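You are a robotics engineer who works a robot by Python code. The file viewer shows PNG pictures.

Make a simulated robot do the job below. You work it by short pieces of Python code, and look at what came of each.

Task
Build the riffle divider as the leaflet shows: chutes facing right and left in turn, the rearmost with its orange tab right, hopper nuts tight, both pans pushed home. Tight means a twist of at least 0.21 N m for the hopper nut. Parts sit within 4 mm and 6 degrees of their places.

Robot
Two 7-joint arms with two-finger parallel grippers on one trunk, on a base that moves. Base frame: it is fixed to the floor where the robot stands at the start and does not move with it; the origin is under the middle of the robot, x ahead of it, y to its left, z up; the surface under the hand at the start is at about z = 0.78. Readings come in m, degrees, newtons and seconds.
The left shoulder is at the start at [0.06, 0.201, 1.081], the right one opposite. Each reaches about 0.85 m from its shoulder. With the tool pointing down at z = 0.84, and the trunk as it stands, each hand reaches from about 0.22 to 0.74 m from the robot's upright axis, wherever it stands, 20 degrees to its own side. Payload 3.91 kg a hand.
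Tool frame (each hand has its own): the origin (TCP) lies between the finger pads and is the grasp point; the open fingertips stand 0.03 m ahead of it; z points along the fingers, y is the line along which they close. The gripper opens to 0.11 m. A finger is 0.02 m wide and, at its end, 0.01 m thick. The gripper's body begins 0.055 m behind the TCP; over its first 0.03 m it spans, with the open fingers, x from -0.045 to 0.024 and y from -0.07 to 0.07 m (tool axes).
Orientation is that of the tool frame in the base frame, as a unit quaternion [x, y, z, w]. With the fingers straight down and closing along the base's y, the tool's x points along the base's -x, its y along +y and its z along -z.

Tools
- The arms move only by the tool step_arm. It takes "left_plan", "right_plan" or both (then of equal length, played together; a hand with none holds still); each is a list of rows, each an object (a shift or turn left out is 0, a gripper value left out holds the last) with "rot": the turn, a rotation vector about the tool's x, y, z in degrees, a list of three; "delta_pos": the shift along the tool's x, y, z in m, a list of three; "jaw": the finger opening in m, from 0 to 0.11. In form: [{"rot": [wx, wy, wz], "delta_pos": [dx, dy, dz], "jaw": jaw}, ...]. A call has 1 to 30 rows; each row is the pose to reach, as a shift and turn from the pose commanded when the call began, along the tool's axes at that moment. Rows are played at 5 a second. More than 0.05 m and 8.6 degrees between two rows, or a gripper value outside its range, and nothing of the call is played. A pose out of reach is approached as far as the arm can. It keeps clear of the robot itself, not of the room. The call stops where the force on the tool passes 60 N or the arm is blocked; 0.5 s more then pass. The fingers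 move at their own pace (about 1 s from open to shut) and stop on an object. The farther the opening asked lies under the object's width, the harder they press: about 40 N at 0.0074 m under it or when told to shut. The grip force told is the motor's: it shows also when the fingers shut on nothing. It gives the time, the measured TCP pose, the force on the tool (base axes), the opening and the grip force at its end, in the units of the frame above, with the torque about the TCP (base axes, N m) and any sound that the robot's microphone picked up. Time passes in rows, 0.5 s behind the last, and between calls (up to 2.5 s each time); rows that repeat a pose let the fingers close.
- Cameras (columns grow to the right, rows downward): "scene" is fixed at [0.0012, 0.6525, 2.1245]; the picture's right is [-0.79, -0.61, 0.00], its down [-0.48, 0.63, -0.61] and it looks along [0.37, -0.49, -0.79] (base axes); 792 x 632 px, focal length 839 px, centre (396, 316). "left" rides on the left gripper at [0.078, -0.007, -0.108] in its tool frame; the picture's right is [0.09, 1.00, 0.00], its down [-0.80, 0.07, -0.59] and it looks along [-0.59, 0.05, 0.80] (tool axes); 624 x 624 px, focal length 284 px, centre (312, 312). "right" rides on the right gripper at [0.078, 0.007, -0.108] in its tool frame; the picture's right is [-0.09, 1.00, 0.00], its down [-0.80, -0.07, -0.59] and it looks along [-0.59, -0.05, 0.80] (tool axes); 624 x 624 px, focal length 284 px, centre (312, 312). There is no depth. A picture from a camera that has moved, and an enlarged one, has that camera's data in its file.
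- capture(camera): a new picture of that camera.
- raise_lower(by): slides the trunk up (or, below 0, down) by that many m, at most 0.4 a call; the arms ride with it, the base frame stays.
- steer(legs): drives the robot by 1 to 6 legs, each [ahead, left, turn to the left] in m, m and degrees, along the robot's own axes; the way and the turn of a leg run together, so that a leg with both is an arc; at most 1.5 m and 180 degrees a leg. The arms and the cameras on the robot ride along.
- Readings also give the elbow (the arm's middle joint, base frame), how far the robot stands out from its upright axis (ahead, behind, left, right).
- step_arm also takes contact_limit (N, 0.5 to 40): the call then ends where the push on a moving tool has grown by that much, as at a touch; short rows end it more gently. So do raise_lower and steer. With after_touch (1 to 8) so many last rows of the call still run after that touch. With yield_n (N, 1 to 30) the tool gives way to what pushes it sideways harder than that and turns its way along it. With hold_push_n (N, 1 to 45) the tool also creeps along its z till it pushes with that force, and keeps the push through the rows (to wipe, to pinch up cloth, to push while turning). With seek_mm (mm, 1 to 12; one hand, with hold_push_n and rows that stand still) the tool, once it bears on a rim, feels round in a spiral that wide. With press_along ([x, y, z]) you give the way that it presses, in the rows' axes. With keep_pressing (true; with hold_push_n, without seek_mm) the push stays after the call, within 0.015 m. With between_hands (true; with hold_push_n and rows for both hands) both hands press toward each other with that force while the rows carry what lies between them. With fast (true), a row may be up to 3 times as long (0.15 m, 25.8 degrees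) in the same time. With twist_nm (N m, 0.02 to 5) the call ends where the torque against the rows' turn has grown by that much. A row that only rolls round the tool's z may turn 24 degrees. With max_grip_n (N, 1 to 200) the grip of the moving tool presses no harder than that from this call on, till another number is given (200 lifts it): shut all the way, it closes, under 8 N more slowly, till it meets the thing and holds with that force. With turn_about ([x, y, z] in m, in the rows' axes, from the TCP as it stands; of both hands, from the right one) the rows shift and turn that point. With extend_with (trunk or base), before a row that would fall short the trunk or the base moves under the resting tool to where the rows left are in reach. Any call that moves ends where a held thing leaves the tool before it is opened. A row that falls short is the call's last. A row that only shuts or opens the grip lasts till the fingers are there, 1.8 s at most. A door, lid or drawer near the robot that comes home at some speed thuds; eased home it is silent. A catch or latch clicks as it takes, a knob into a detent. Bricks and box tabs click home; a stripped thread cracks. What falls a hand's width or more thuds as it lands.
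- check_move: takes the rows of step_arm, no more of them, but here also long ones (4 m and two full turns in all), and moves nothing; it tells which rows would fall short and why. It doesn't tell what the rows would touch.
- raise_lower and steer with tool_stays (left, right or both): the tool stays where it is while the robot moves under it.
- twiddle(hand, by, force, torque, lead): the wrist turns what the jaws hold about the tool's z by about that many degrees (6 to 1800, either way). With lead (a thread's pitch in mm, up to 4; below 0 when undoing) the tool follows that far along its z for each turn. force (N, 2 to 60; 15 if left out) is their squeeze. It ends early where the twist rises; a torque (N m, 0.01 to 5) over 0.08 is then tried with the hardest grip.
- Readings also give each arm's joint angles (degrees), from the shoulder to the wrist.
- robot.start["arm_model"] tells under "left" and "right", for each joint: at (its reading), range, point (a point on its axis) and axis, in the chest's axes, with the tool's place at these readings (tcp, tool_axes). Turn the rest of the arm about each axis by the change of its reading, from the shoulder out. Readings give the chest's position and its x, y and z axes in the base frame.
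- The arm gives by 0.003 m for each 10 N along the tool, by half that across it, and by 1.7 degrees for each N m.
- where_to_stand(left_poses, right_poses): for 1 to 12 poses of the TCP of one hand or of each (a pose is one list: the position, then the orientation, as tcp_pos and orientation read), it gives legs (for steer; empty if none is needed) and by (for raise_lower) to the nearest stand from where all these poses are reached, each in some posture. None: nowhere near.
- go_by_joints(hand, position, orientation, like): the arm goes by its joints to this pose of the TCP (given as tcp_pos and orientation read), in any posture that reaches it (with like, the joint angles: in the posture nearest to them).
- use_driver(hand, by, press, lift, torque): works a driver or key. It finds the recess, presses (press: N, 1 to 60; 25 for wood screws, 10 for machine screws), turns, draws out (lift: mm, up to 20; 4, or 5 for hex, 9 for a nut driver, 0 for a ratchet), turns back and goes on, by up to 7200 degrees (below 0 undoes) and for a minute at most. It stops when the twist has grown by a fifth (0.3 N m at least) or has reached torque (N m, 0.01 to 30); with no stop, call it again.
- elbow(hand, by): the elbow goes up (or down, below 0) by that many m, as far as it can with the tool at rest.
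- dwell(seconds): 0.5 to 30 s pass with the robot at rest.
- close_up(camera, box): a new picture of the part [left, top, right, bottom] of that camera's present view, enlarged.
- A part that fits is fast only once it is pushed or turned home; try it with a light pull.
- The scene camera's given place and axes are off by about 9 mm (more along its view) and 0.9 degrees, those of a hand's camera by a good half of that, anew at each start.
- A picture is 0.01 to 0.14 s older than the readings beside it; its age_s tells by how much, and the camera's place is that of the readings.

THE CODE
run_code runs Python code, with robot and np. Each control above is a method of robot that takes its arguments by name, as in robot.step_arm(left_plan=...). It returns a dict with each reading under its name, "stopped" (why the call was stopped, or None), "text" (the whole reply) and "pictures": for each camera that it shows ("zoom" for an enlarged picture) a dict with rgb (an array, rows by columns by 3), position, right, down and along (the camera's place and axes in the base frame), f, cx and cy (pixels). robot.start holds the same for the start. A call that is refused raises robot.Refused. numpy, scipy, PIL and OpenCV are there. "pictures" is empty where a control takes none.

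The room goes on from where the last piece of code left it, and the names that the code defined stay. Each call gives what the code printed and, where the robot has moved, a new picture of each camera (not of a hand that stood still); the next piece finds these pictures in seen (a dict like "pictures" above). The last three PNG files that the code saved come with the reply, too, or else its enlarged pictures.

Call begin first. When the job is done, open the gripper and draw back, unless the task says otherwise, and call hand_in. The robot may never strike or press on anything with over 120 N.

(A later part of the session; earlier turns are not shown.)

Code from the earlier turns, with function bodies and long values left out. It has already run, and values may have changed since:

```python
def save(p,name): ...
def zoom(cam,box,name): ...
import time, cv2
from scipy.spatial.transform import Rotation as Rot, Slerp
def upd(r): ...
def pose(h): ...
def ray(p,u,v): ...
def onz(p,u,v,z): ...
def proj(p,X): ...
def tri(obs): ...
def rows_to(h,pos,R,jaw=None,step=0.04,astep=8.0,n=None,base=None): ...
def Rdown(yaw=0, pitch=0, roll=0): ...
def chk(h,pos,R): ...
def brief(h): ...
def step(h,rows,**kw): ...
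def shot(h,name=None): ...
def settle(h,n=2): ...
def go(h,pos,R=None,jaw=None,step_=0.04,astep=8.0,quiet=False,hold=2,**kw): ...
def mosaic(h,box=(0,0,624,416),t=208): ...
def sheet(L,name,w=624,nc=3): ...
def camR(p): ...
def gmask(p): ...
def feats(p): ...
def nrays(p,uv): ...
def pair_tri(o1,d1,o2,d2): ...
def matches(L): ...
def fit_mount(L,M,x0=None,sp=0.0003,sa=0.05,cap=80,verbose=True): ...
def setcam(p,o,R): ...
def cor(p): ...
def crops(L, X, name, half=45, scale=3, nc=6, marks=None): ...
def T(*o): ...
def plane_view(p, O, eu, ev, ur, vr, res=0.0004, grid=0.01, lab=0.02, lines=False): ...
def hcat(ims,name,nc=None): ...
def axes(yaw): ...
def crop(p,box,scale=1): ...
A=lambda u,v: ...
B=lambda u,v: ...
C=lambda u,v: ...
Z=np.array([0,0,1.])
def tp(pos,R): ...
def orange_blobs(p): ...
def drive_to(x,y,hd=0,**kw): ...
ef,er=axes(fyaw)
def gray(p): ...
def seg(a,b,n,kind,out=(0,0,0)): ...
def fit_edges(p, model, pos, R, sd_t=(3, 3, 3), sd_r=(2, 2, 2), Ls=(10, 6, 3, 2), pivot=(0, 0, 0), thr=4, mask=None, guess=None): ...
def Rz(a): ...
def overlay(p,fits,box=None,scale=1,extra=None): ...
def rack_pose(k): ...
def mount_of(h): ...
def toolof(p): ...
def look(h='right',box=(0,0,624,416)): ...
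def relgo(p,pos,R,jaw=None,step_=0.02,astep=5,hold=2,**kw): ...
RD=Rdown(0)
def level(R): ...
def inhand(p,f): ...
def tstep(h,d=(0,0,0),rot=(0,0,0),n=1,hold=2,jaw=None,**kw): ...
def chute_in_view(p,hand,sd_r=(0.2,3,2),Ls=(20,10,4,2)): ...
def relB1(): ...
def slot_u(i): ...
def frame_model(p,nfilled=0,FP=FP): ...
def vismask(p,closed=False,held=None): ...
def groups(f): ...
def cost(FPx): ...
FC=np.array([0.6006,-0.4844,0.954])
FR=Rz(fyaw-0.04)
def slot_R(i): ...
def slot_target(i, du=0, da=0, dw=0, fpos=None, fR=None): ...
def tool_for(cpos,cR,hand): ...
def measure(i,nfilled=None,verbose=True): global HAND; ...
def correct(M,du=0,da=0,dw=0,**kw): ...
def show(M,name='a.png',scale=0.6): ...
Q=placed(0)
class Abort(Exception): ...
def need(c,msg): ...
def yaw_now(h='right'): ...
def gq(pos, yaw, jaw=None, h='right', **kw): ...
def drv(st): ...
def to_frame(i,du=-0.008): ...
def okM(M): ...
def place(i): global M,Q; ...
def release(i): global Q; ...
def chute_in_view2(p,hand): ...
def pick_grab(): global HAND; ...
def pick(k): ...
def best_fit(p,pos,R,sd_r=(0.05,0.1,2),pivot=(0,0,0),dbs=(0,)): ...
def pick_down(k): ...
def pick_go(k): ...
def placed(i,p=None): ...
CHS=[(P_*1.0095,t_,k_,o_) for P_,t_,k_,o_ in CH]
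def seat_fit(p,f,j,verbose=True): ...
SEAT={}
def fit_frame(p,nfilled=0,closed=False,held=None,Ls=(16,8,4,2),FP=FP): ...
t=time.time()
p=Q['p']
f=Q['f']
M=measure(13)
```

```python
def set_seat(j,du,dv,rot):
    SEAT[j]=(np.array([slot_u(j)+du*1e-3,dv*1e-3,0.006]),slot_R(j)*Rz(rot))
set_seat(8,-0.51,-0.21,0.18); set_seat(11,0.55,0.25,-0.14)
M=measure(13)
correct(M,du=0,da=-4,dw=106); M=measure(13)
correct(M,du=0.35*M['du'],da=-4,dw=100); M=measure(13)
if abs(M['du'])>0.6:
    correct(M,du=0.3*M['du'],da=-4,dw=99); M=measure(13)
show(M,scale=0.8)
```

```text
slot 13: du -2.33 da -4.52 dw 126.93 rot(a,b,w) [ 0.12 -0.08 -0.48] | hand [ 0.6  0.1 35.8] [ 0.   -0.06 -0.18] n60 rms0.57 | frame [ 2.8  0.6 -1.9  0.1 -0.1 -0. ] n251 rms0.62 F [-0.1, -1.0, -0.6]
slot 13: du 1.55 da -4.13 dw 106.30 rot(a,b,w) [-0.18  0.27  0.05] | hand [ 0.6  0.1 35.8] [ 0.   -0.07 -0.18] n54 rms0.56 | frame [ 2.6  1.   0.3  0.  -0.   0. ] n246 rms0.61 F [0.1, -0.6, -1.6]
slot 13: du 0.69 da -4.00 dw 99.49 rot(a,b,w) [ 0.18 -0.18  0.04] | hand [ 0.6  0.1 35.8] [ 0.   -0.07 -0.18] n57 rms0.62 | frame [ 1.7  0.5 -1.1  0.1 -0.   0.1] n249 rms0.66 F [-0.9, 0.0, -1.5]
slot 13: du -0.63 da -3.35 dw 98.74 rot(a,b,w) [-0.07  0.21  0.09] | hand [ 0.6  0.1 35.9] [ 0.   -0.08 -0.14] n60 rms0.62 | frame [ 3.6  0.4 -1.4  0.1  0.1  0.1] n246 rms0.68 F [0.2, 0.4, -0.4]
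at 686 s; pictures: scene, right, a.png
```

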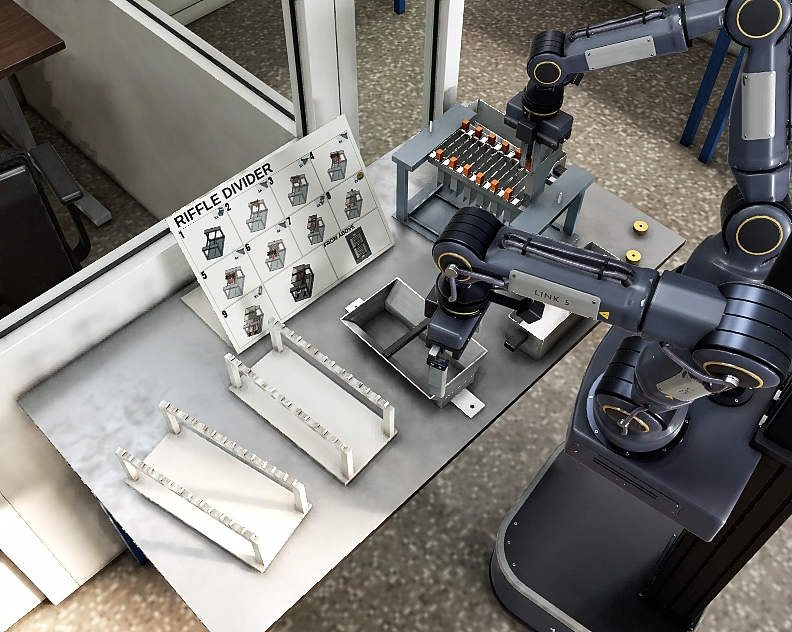

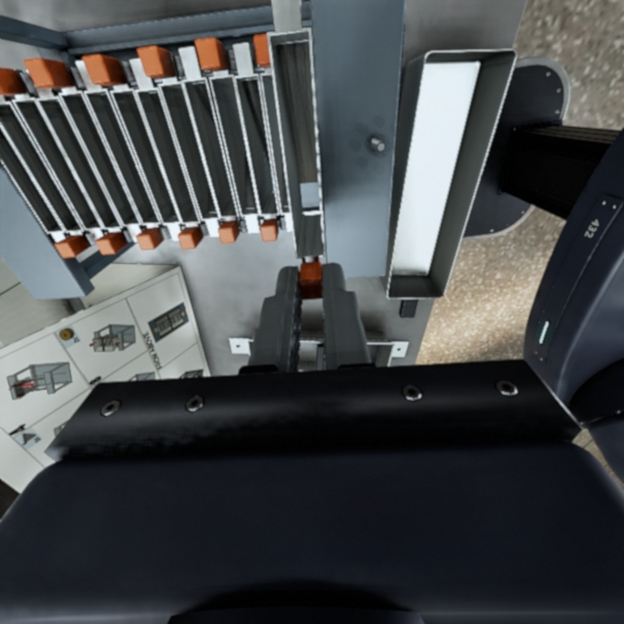

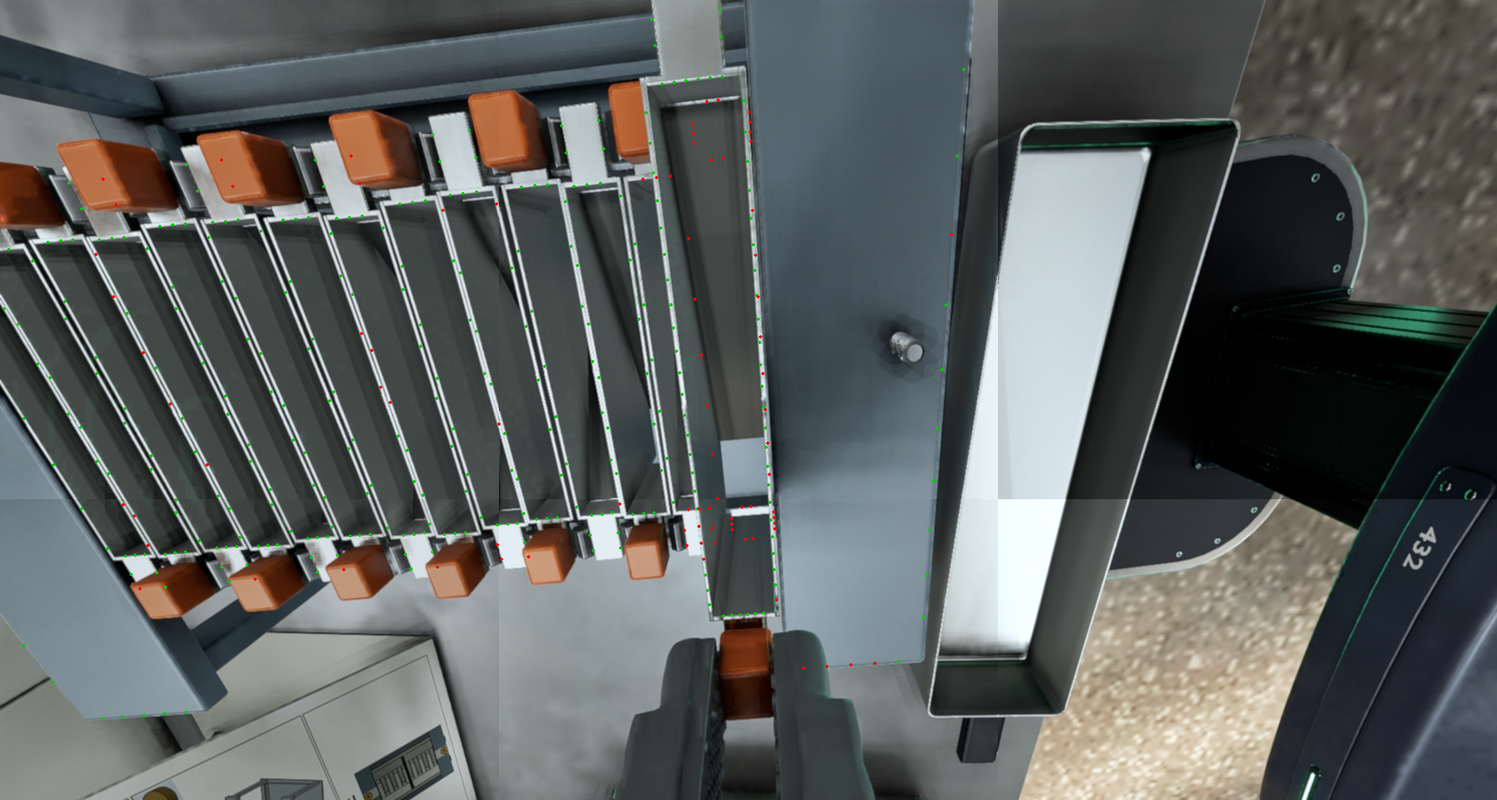

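```python
r=correct(M,du=-0.15,da=-3.5,dw=85,step_=0.002,contact_limit=3); M=measure(13)
if not r['stopped']:
    r=correct(M,du=0.4*M['du'],da=-3,dw=60,step_=0.004,contact_limit=4); M=measure(13)
if not r['stopped']:
    r=correct(M,du=0.4*M['du'],da=-1.5,dw=34,step_=0.004,contact_limit=4); M=measure(13)
show(M,scale=0.6)
```

```text
slot 13: du 0.23 da -4.49 dw 84.81 rot(a,b,w) [-0.41 -0.16  0.1 ] | hand [ 0.6  0.1 35.8] [ 0.   -0.07 -0.13] n55 rms0.64 | frame [ 4.6  1.1 -0.2  0.2  0.  -0. ] n247 rms0.67 F [0.2, -0.2, -0.6]
slot 13: du -0.68 da -3.44 dw 59.70 rot(a,b,w) [0.04 0.21 0.09] | hand [ 0.6  0.1 35.8] [ 0.   -0.07 -0.13] n56 rms0.60 | frame [ 3.9 -0.1  0.8  0.1  0.   0. ] n227 rms0.70 F [0.5, 0.6, -0.6]
slot 13: du 0.19 da -0.94 dw 34.00 rot(a,b,w) [ 0.28 -0.03 -0.23] | hand [ 0.6  0.1 35.8] [ 0.   -0.07 -0.15] n61 rms0.54 | frame [ 3.2  0.1 -0.3  0.2  0.1 -0.1] n189 rms0.64 F [1.0, -0.4, -1.1]
at 692 s; pictures: scene, right, a.png
```

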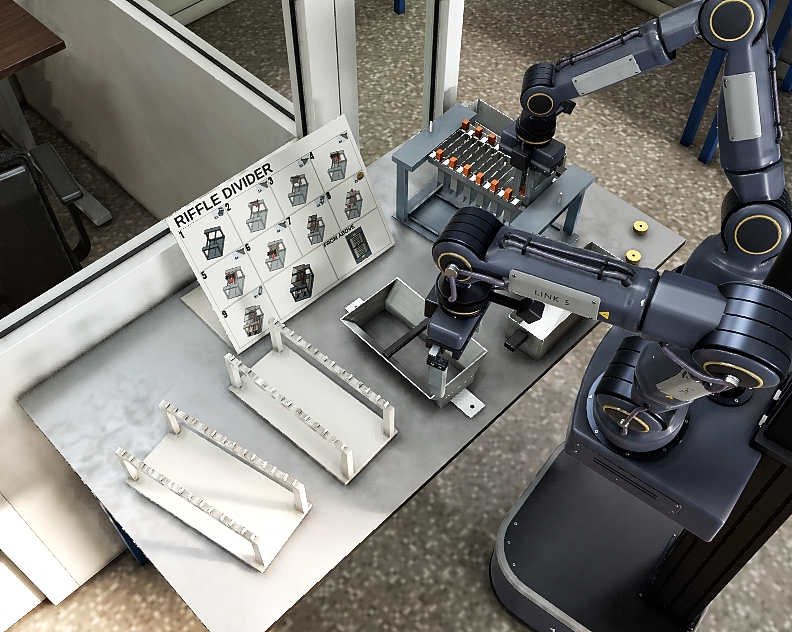

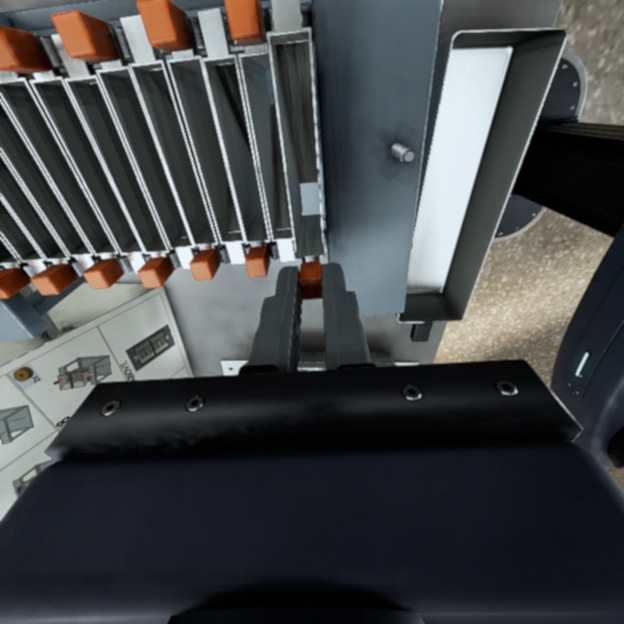

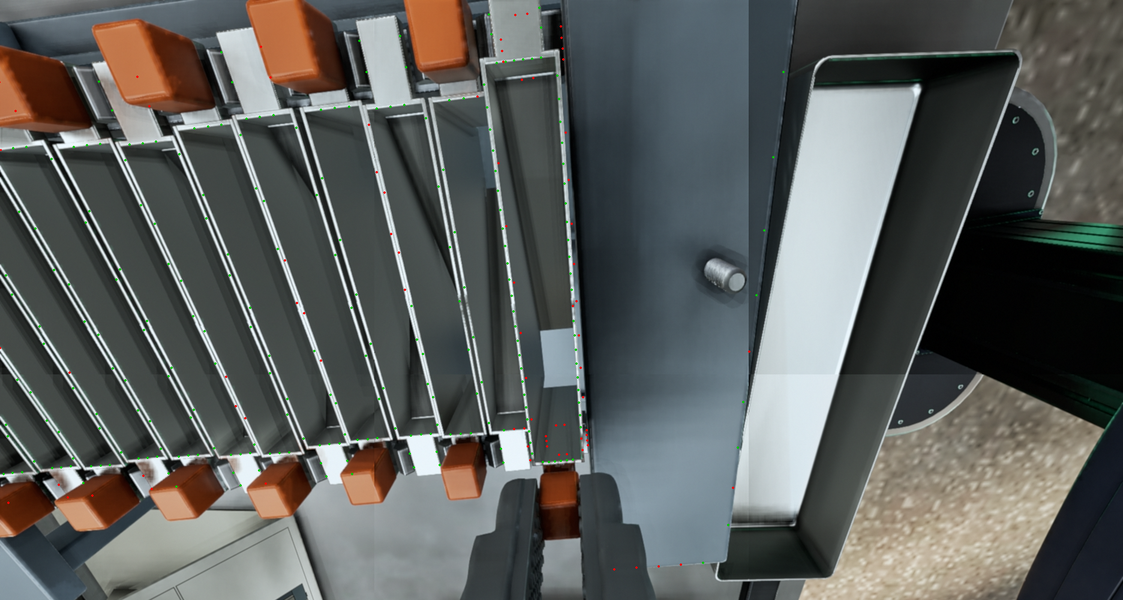

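```python
r=correct(M,du=0,da=0,dw=28,step_=0.003,contact_limit=4); need(not r['stopped'],'t'); M=measure(13)
r=correct(M,du=0.4*M['du'],da=0.3*M['da'],dw=13,step_=0.003,contact_limit=4); need(not r['stopped'],'t'); M=measure(13)
r=correct(M,du=0.35*M['du']-0.1,da=0.3*M['da'],dw=0.5,step_=0.002,contact_limit=5); M=measure(13)
need(M['dw']<3.6,'not seated'); release(13)
gq([0.55,-0.44,1.09],87,jaw=0.11); p1=look()
gq([0.60,-0.50,1.09],0,jaw=0.11); 
gq([0.60,-0.535,1.09],-93); p2=look()
for p in (p1,p2):
    f=fit_frame(p,14); print(np.round(f['x'],1),f['n'],round(f['rms'],2)); p['fr']=f
hcat([plane_view(p,p['fr']['pos']+[0,0,0.006],ef,-er,(-0.18,0.18),(-0.075,0.075),res=0.00022) for p in (p1,p2)],'a.png',nc=1)
```

```text
slot 13: du 0.01 da -0.03 dw 27.58 rot(a,b,w) [ 0.3  -0.11 -0.25] | hand [ 0.6  0.1 35.8] [ 0.   -0.07 -0.16] n63 rms0.45 | frame [ 3.8  0.4  0.5  0.1  0.1 -0. ] n176 rms0.66 F [0.2, 0.1, -1.7]
slot 13: du -0.28 da -0.04 dw 12.66 rot(a,b,w) [-0.39 -0.07  0.25] | hand [ 0.6  0.1 35.9] [ 0.   -0.08 -0.17] n63 rms0.40 | frame [4.2 0.9 1.4 0.1 0.2 0.1] n165 rms0.76 F [-0.2, 0.2, -1.6]
!! stopped in row 8 (right hand): the force on the tool changed by as much as was asked; the commanded pose now lies on the row's line, as far along as the tool got
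slot 13: du 0.46 da 0.34 dw 2.58 rot(a,b,w) [-0.16  0.02  0.01] | hand [ 0.6  0.1 35.8] [ 0.   -0.07 -0.15] n63 rms0.54 | frame [3.6 0.  2.2 0.2 0.2 0. ] n151 rms0.75 F [-1.0, 0.5, -0.4]
  frame [ 3.6  0.6  0.5  0.2  0.1 -0. ] 229 0.66
  seated 13: du 0.48 dv 0.51 above seat 0.37 rot [ 0.    0.09 -0.04] n71 rms0.35
[ 1.9  0.1 -0.7  0.2 -0.1 -0. ] 306 0.61
[-0.5 -0.6  1.2  0.1 -0.2  0. ] 302 0.64
at 709 s; pictures: scene, right, a.png
```

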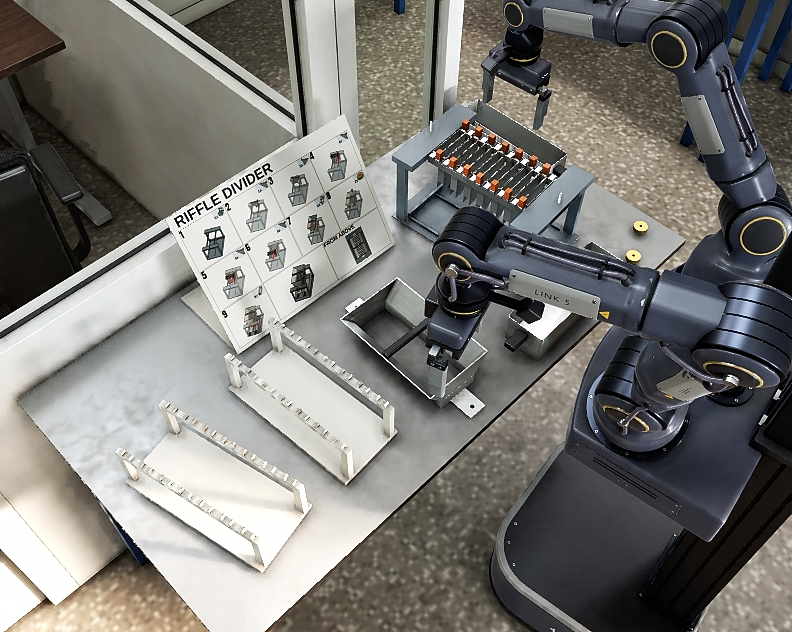

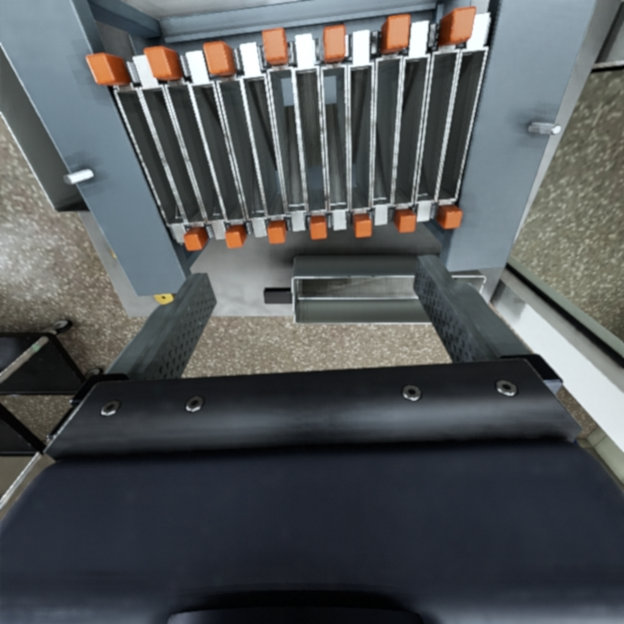

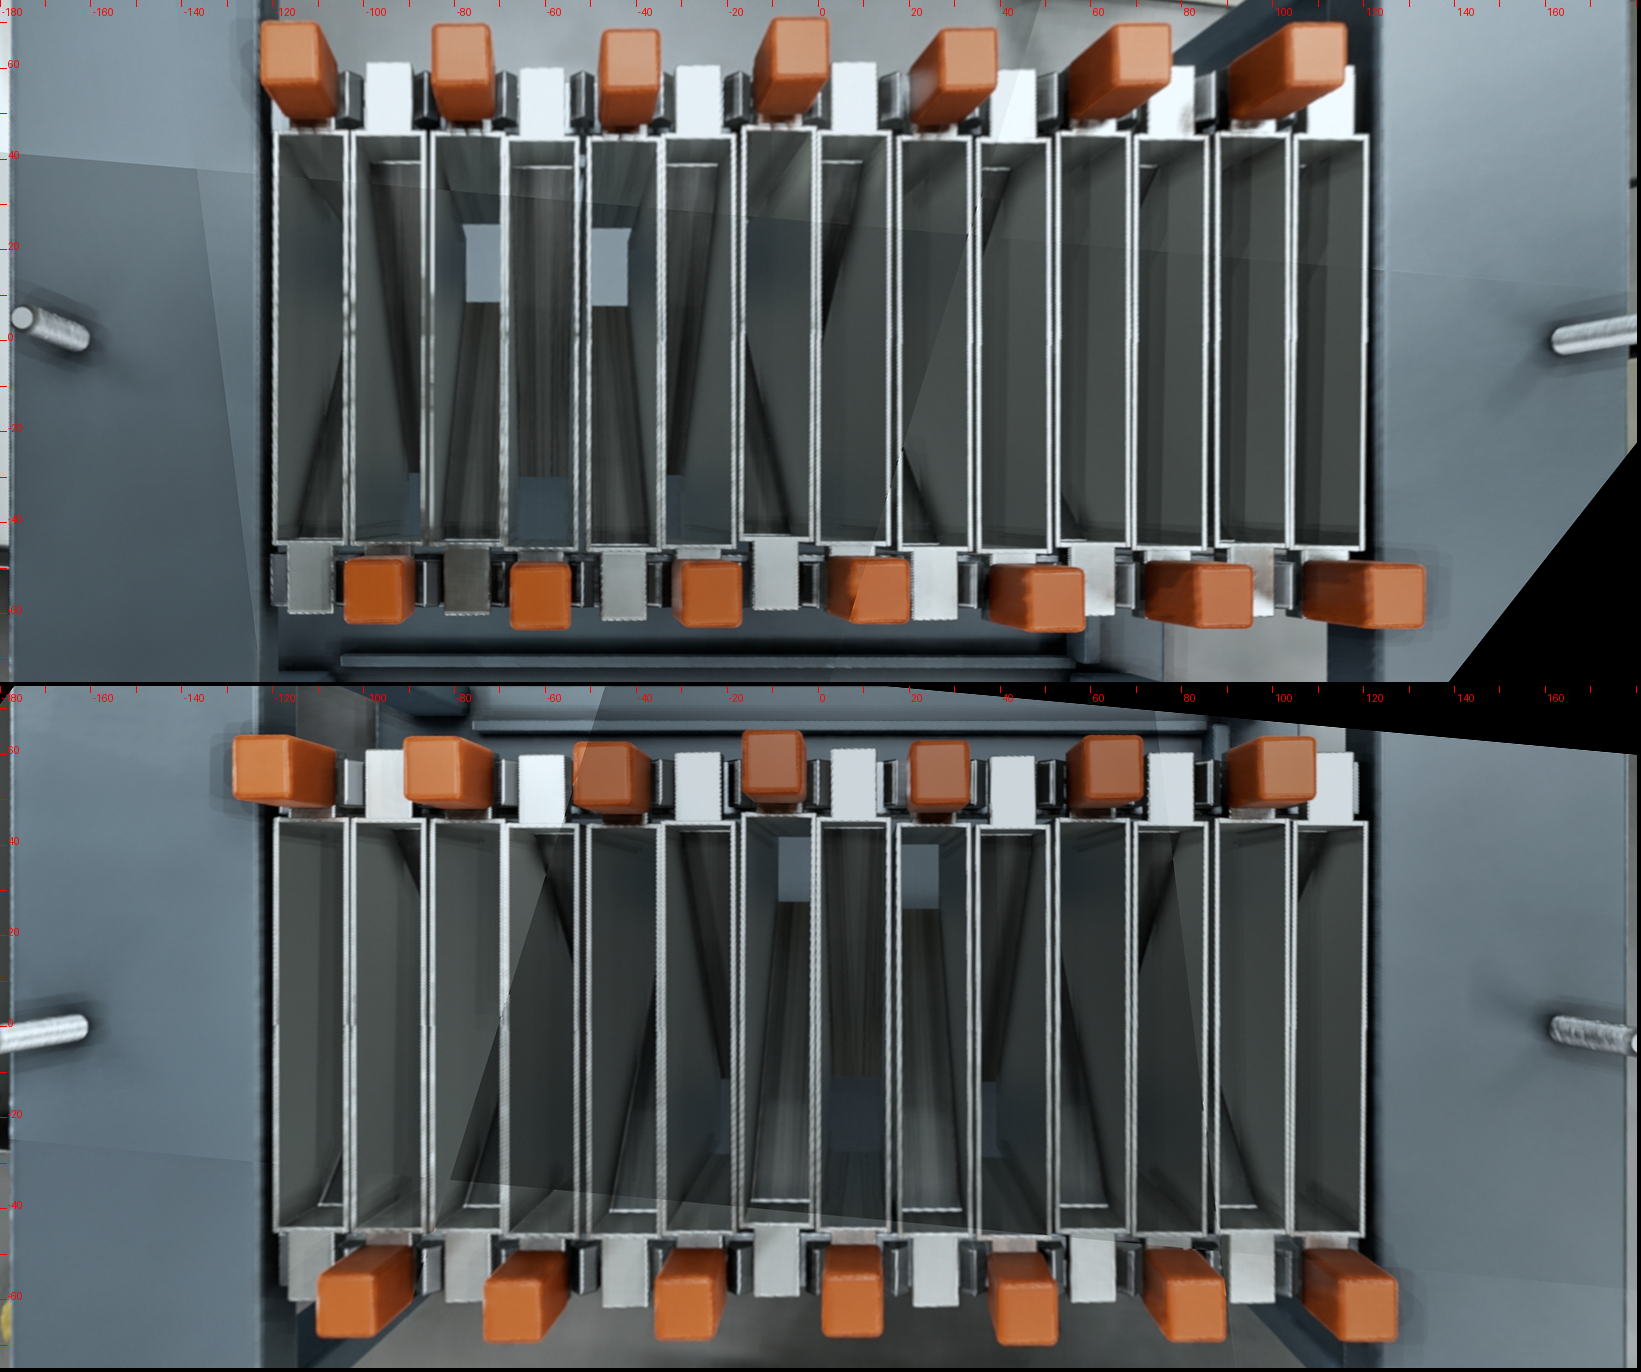

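```python
gq([0.50,-0.48,1.14],0)
drv((0.06,-0.02))
HV=[]
for pos,yw in [([0.46,-0.12,1.06],-8),([0.60,-0.14,1.05],-8),([0.52,-0.16,1.04],-98),([0.52,-0.06,1.04],82)]:
    gq(pos,yw); HV.append(look())
sheet(HV,'a.png',w=936,nc=2)
```

```text
base [0.06, -0.0166, -0.4] stop None t 713.8
at 725 s; pictures: scene, right, left, a.png
```

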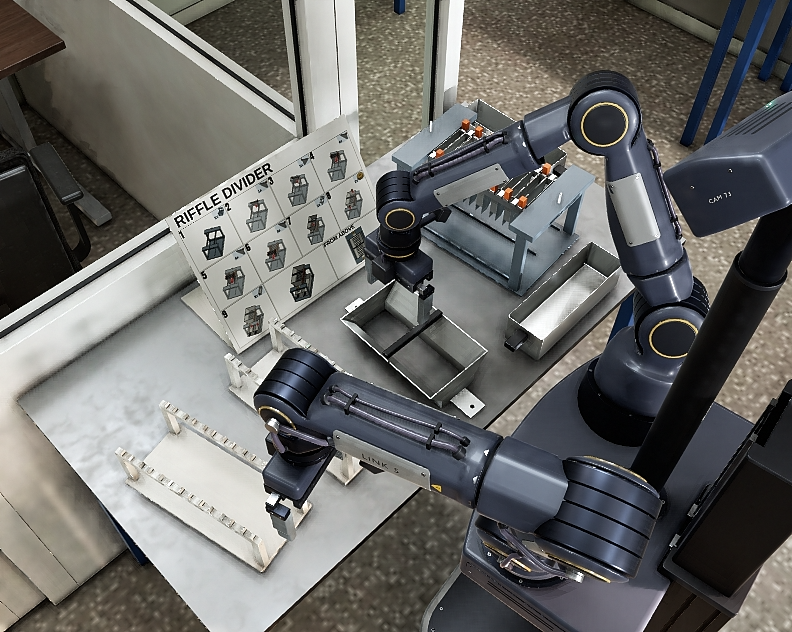

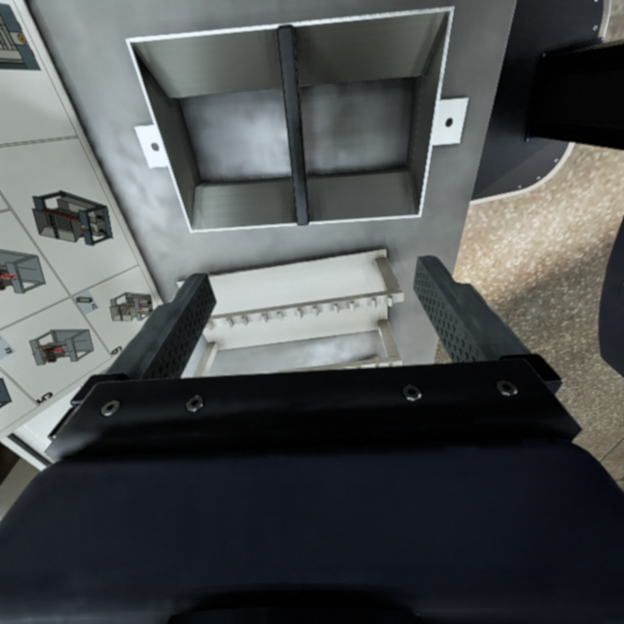

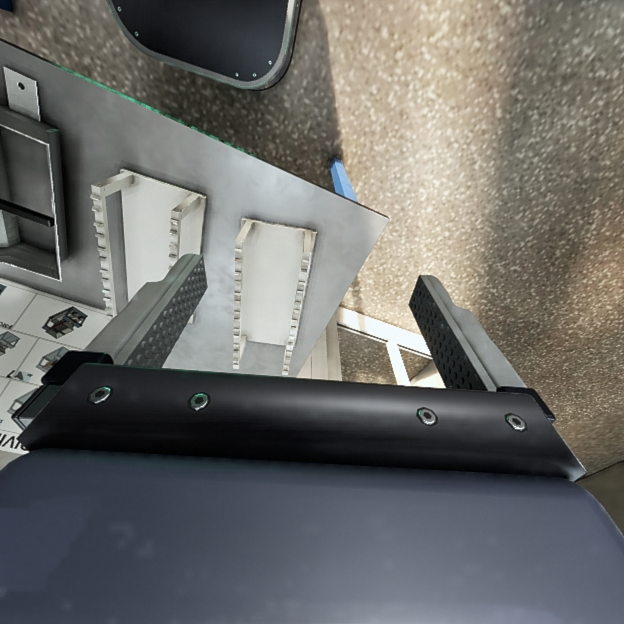

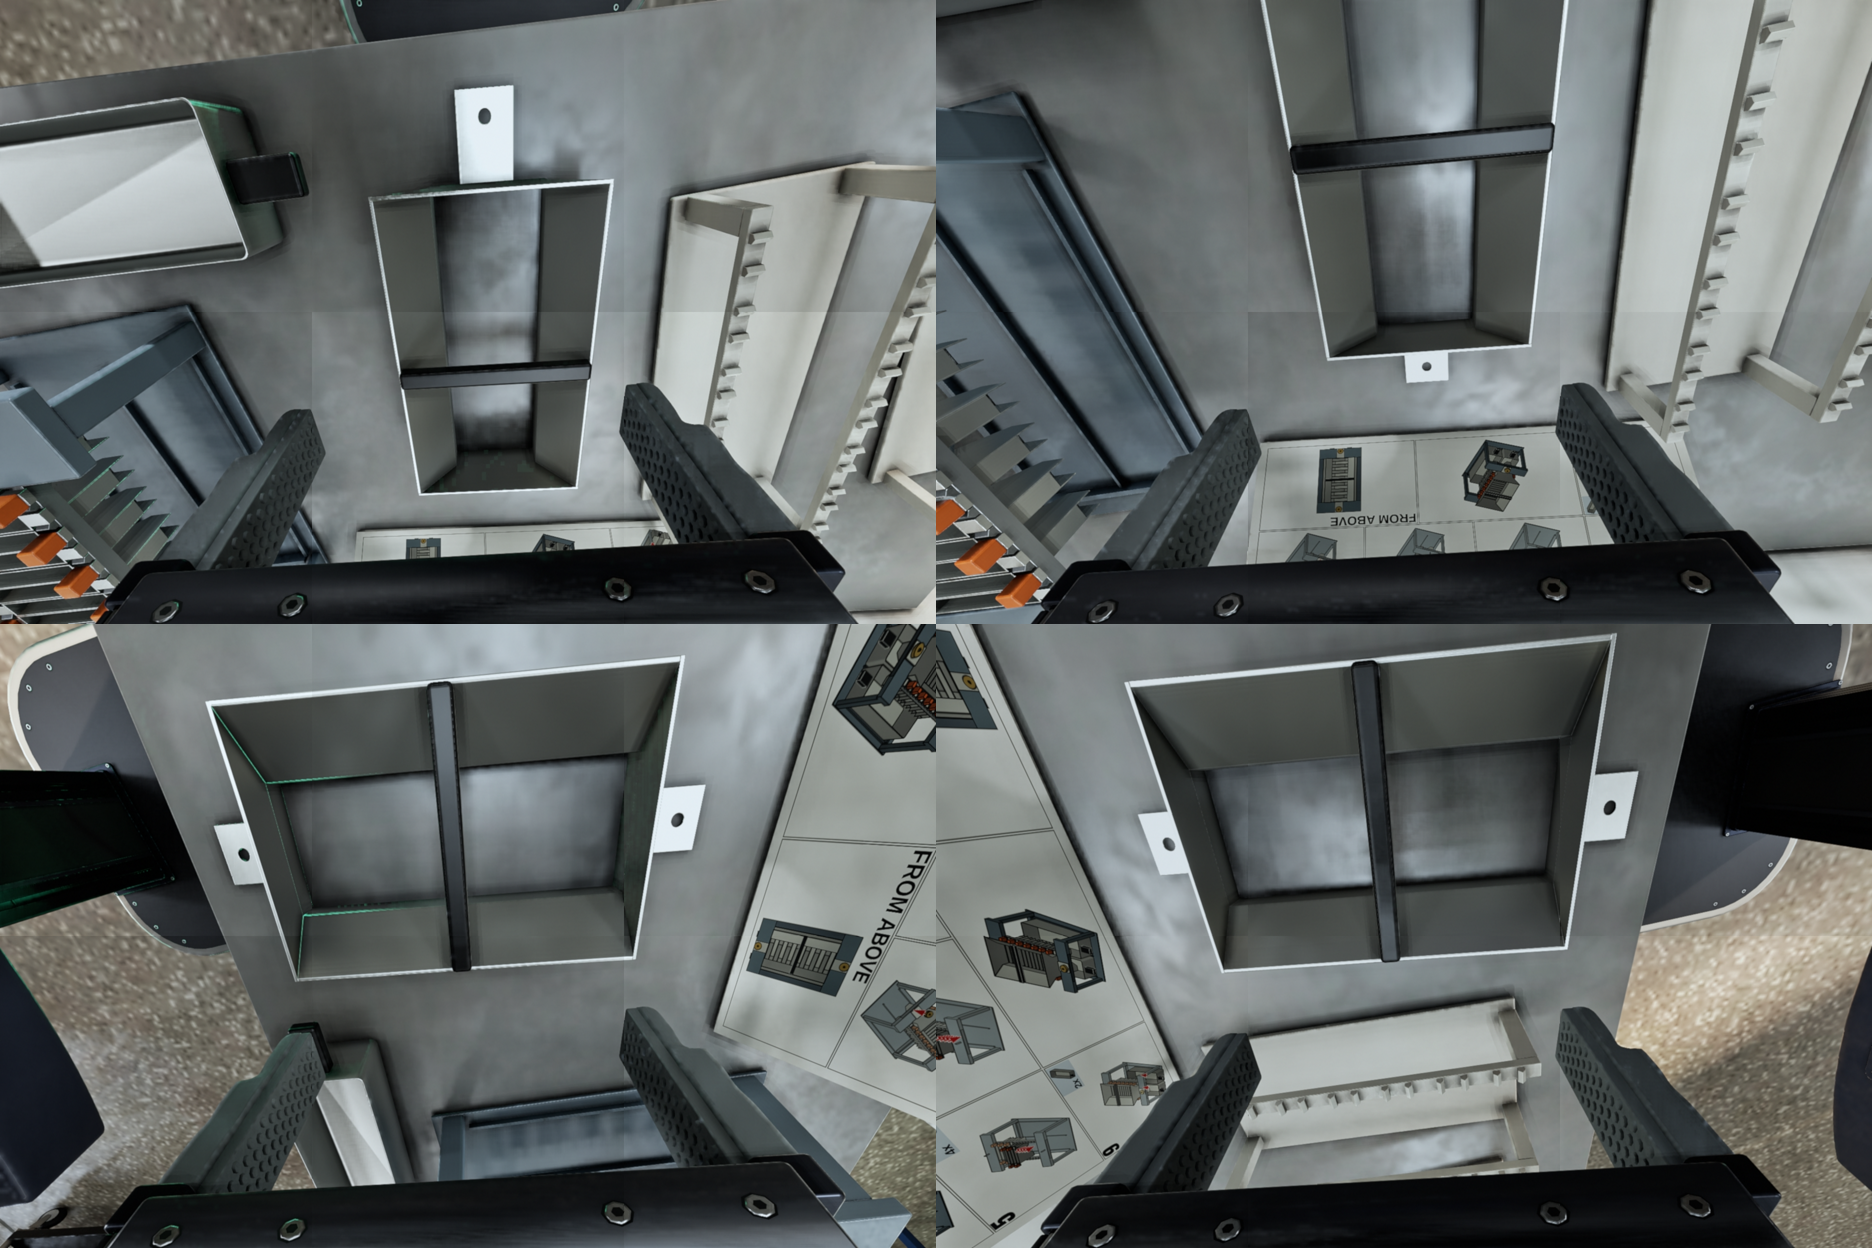

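```python
h0=lambda u,v:(HV[0],2*u,2*v); h1=lambda u,v:(HV[1],2*(u-936),2*v); h2=lambda u,v:(HV[2],2*u,2*(v-624)); h3=lambda u,v:(HV[3],2*(u-936),2*(v-624))
def blob(p,u,v,r=22,dark=True):
    g=gray(p); u0,v0=int(u)-r,int(v)-r; w=g[v0:v0+2*r,u0:u0+2*r]; c=w[r-2:r+3,r-2:r+3].mean(); e=np.percentile(w,85 if dark else 15)
    m=(w<(c*0.35+e*0.65)) if dark else (w>(c+e)/2)
    n,lab=cv2.connectedComponents(m.astype(np.uint8)); m=lab==lab[r,r]; yy,xx=np.nonzero(m)
    return (p,u0+xx.mean()+0.5,v0+yy.mean()+0.5)
HP=dict(hF=tri([blob(*h0(484.5,116)),blob(*h2(244,855)),blob(*h3(1609.5,807))]),hR=tri([blob(*h1(1427,367)),blob(*h2(677.5,820)),blob(*h3(1169,844))]),
 FR=tri([h0(370,197.5),h2(296,980),h3(1616,634)]),FL=tri([h0(613,180),h2(206,702),h3(1566,948)]),RR=tri([h0(420,494),h1(1327,359),h2(635,958),h3(1126,682)]),RL=tri([h0(578,488.5),h1(1531,346),h2(685,656),h3(1223,971)]),
 barR=tri([h0(402,381),h1(1292,158),h2(461,970),h3(1363,663)]),barL=tri([h0(591,372),h1(1553,137),h2(440,684),h3(1389,961)]))
for k,v in HP.items(): print(k,v)
d=HP['hR'][0]-HP['hF'][0]; hyaw=np.degrees(np.arctan2(d[1],d[0])); print(hyaw,np.linalg.norm(d))
HC=(HP['hR'][0]+HP['hF'][0])/2; efH,erH=axes(hyaw); print(HC,sum(HP[k][0] for k in('FR','FL','RR','RL'))/4)
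ims=[plane_view(HV[0],HP['hF'][0],erH,efH,(-0.025,0.025),(-0.025,0.045),res=0.0001,grid=0.001,lab=0.005),
     plane_view(HV[0],np.r_[HC[:2],0.85]-efH*0.006,erH,Z,(-0.08,0.08),(-0.035,0.035),res=0.0002,grid=0.002,lab=0.01)]
hcat(ims,'a.png')
zoom('scene',[335,265,495,425],'b.png');
```

```text
hF (array([ 0.3651, -0.0895,  0.7845]), [0.0003, 0.0006, 0.0008])
hR (array([ 0.681 , -0.1411,  0.787 ]), [0.0004, 0.0004, 0.0007])
FR (array([ 0.3909, -0.1703,  0.8502]), [0.0004, 0.0009, 0.0011])
FL (array([ 0.4155, -0.0208,  0.8506]), [0.0004, 0.001, 0.0012])
RR (array([ 0.631 , -0.2094,  0.8519]), [0.0009, 0.0014, 0.0004, 0.0013])
RL (array([ 0.6551, -0.0605,  0.8529]), [0.0013, 0.0005, 0.0003, 0.0012])
barR (array([ 0.5112, -0.187 ,  0.8602]), [0.0005, 0.0015, 0.0008, 0.0023])
barL (array([ 0.5356, -0.0432,  0.8601]), [0.0009, 0.0013, 0.0003, 0.0018])
-9.269812062290994 0.32011008543715347
[ 0.5231 -0.1153  0.7857] [ 0.5232 -0.1152  0.8514]
at 725 s; pictures: a.png, b.png
```

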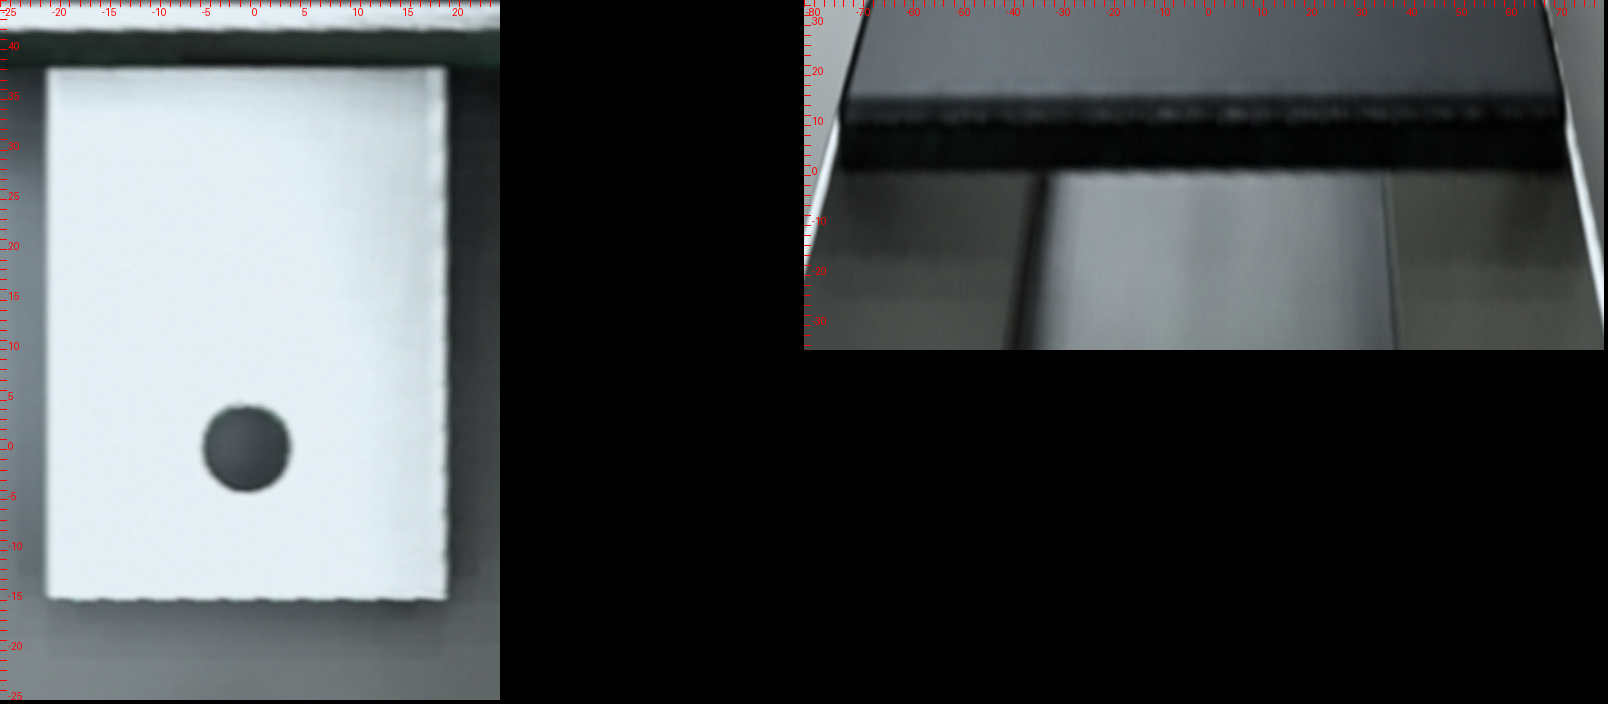

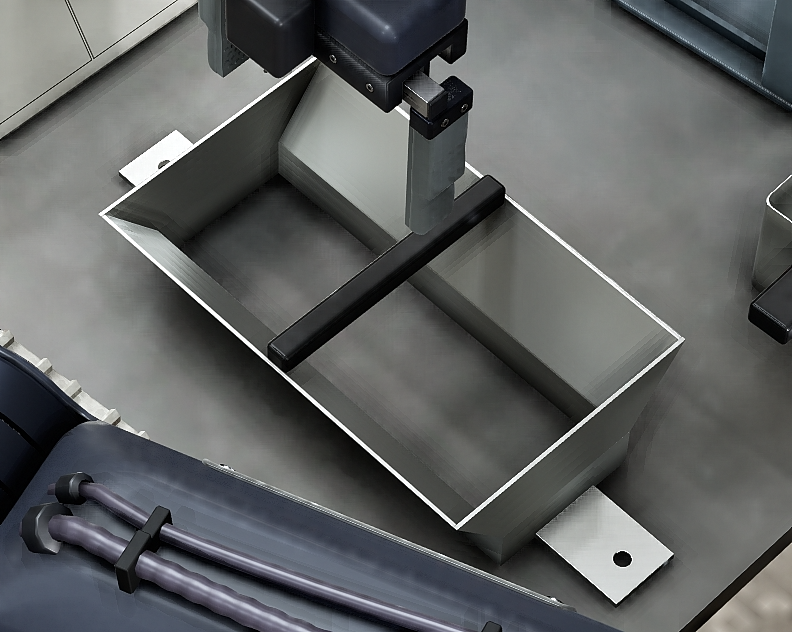

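```python
HPAR=dict(a=121.0,b=74.8,h=65.7)
def hop_model(H=HPAR,holes=True):
    M=[];G=[]
    def add(s,g): M.extend(s); G.extend([g]*len(s))
    for s in(1,-1):
        add(seg((12,s*H['b'],H['h']),(116,s*H['b'],H['h']),14,2)+seg((-12,s*H['b'],H['h']),(-116,s*H['b'],H['h']),14,2),'long')
        add(seg((s*H['a'],-70,H['h']),(s*H['a'],70,H['h']),24,2),'end')
        if holes:
            for t in np.arange(0,360,30):
                c_,s_=np.cos(np.radians(t)),np.sin(np.radians(t))
                M.append((np.array([s*160+4.4*c_,4.4*s_,0])*1e-3,np.array([-s_,c_,0]),1,np.array([-c_,-s_,0]))); G.append('hole')
    return M,np.array(G)
HR=Rz(hyaw)
def fit_hop(p,pos,R,H=HPAR,holes=True,closed=False,sd_r=(0.2,0.2,1),Ls=(16,8,4,3)):
    M,G=hop_model(H,holes); f=fit_edges(p,M,pos,R,sd_t=(3,3,3),sd_r=sd_r,Ls=Ls,mask=vismask(p,closed)); f['G']=G; return f
def hcost():
    return np.mean([np.mean(np.minimum(f['r'][f['ok']]**2,4)) for f in [fit_hop(p,HC,HR) for p in HV]])
for rep in range(2):
    for k,vals in dict(a=np.arange(120,122.1,0.25),b=np.arange(74,76.1,0.25),h=np.arange(63,68.1,0.5)).items():
        cs=[]
        for v in vals: HPAR[k]=v; cs.append(hcost())
        HPAR[k]=vals[int(np.argmin(cs))]
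print(HPAR,min(cs))
hf=[fit_hop(p,HC,HR) for p in HV]
for f in hf: print(np.round(f['x'],2),f['n'],round(f['rms'],2),groups(f))
hcat([plane_view(p,f['pos']-[0,0,0.002],efH,-erH,(-0.185,0.185),(-0.09,0.09),res=0.0003,grid=0.005,lab=0.02) for p,f in zip(HV[2:],hf[2:])],'a.png',nc=1)
```

```text
{'a': np.float64(121.0), 'b': np.float64(74.75), 'h': np.float64(66.0)} 0.38224034114423266
[ 0.36  0.33  0.97 -0.13 -0.01  0.  ] 116 0.63 {'end': (-0.13, 48), 'hole': (-0.15, 12), 'long': (-0.12, 56)}
[-0.01  0.07 -0.45 -0.1  -0.01 -0.15] 70 0.41 {'end': (0.01, 19), 'hole': (-0.59, 12), 'long': (-0.05, 39)}
[-0.09  0.74  0.24  0.07 -0.03 -0.13] 119 0.89 {'end': (0.1, 39), 'hole': (-0.78, 24), 'long': (0.0, 56)}
[ 1.17 -0.55  0.52 -0.35  0.15  0.09] 105 0.6 {'end': (0.21, 36), 'hole': (-0.72, 24), 'long': (-0.18, 45)}
at 725 s; pictures: a.png
```

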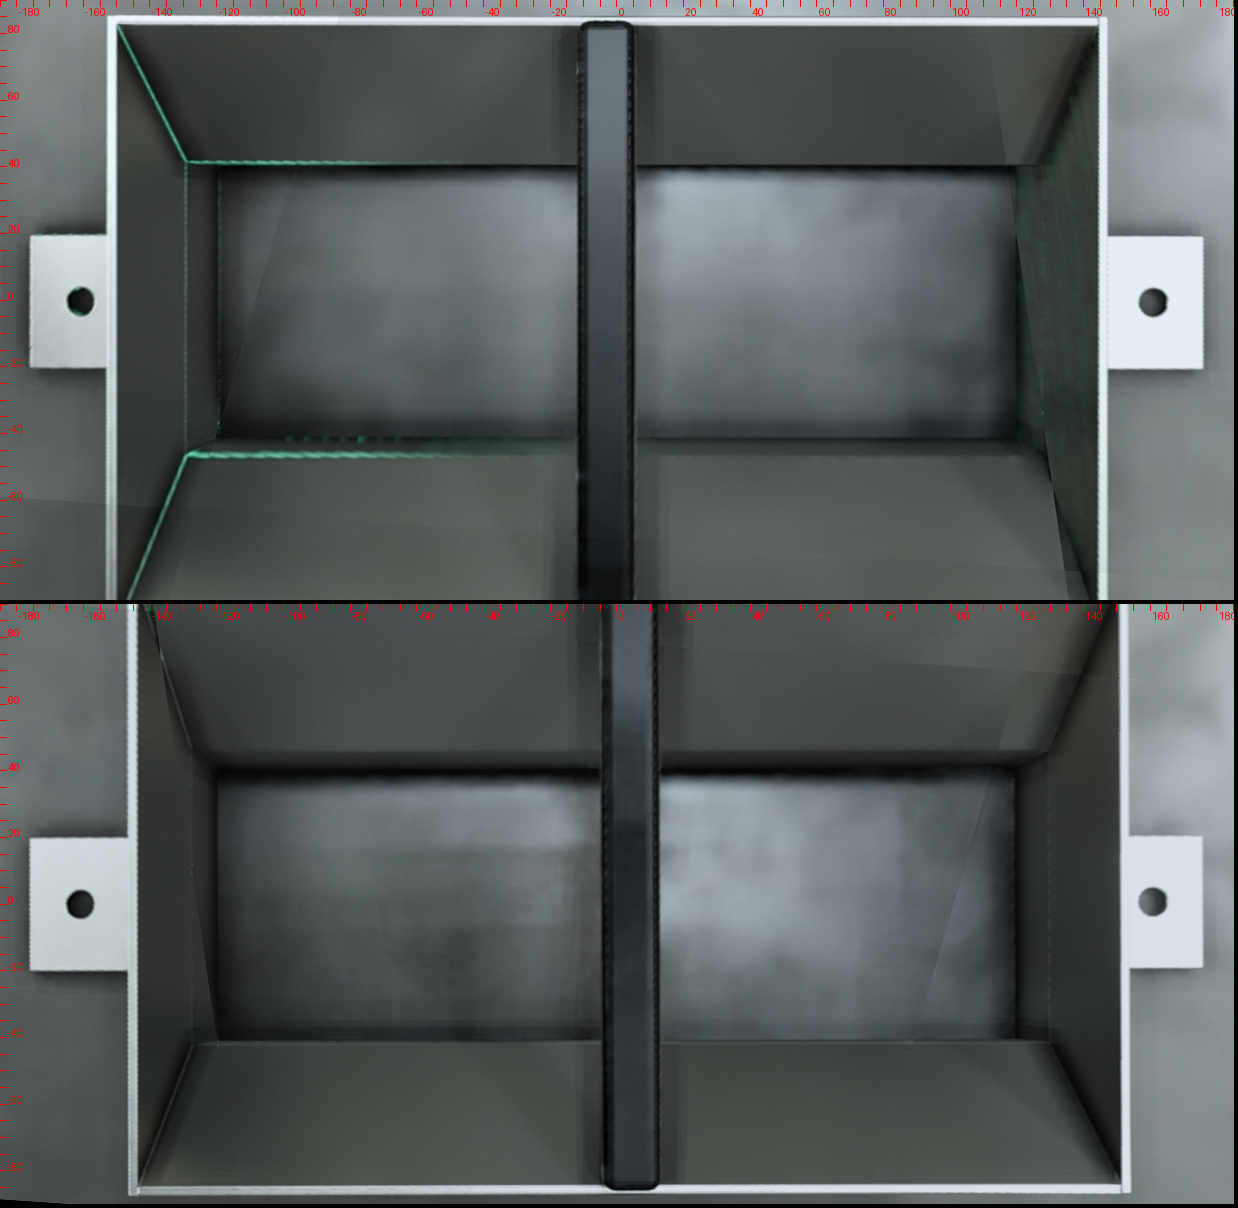

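```python
HG=Rz(90)*RD; HGZ=0.078
def hop_inhand(p,f):
    pt,Rt=toolof(p); return Rt.inv().apply(f['pos']-pt)*1000,((Rt*HG.inv()).inv()*f['R']).as_rotvec(degrees=True)
def hop_in_view(p,hand,sd_r=(0.3,0.3,1),Ls=(24,10,4,3)):
    pt,Rt=toolof(p); return fit_hop(p,pt+Rt.apply(hand[0]*1e-3),Rt*HG.inv()*Rot.from_rotvec(hand[1],degrees=True),holes=False,closed=True,sd_r=sd_r,Ls=Ls)
go('right',HC+[0,0,HGZ+0.07],HR*HG,jaw=0.034)
p=look(); f=fit_hop(p,HC,HR,holes=False,closed=True,Ls=(24,10,4,3)); print(np.round(f['x'],2),f['n'],f['rms'])
need(f['n']>50 and f['rms']<1.2,'fit')
r=relgo(p,f['pos']+[0,0,HGZ],level(f['R'])*HG,contact_limit=5); need(not r['stopped'],'touch')
HH0=(np.array([0,0,78.]),np.zeros(3))
p=look(); f=hop_in_view(p,HH0); print(hop_inhand(p,f),f['n'],f['rms'])
tstep('right',jaw=0.0,hold=7); brief('right')
p=look(); f=hop_in_view(p,HH0); print(hop_inhand(p,f),f['n'],f['rms'])
tstep('right',(0,0,-0.03),n=4); brief('right')
p=look(); f=hop_in_view(p,HH0); HH=hop_inhand(p,f); print(HH,f['n'],f['rms'],groups(f))
overlay(p,[f],None,0.6).save('a.png')
```

```text
right at [ 0.5235 -0.1162  0.9357] err mm [ 0.4 -0.9  2. ] deg [ 0.26  0.22 -0.39] F [-0.2, -1.4, 1.0] w 0.0344
[ 1.36  1.03  0.13 -0.1   0.24  0.06] 77 0.6135263828014313
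(array([ 0.3478,  0.0811, 74.9857]), array([ 0.5325, -0.0133,  0.3521])) 27 0.7906314153778005
right p [ 0.5215 -0.1128  0.8612] F [1.4, 0.5, 0.4] T [-0.08, 0.25, 0.02] w 0.014 g 39.9 stop None
(array([ 1.0925,  0.1477, 75.9078]), array([ 0.5177, -0.0007,  0.248 ])) 27 0.5677898044121304
right p [ 0.5229 -0.1118  0.8916] F [0.1, 0.0, -3.5] T [0.0, 0.01, 0.02] w 0.014 g 39.9 stop None
(array([ 1.6154,  0.3103, 75.8004]), array([ 0.2317, -0.0023, -0.022 ])) 29 1.0439058088261877 {'end': (-0.01, 24), 'long': (0.85, 5)}
at 733 s; pictures: scene, right, a.png
```

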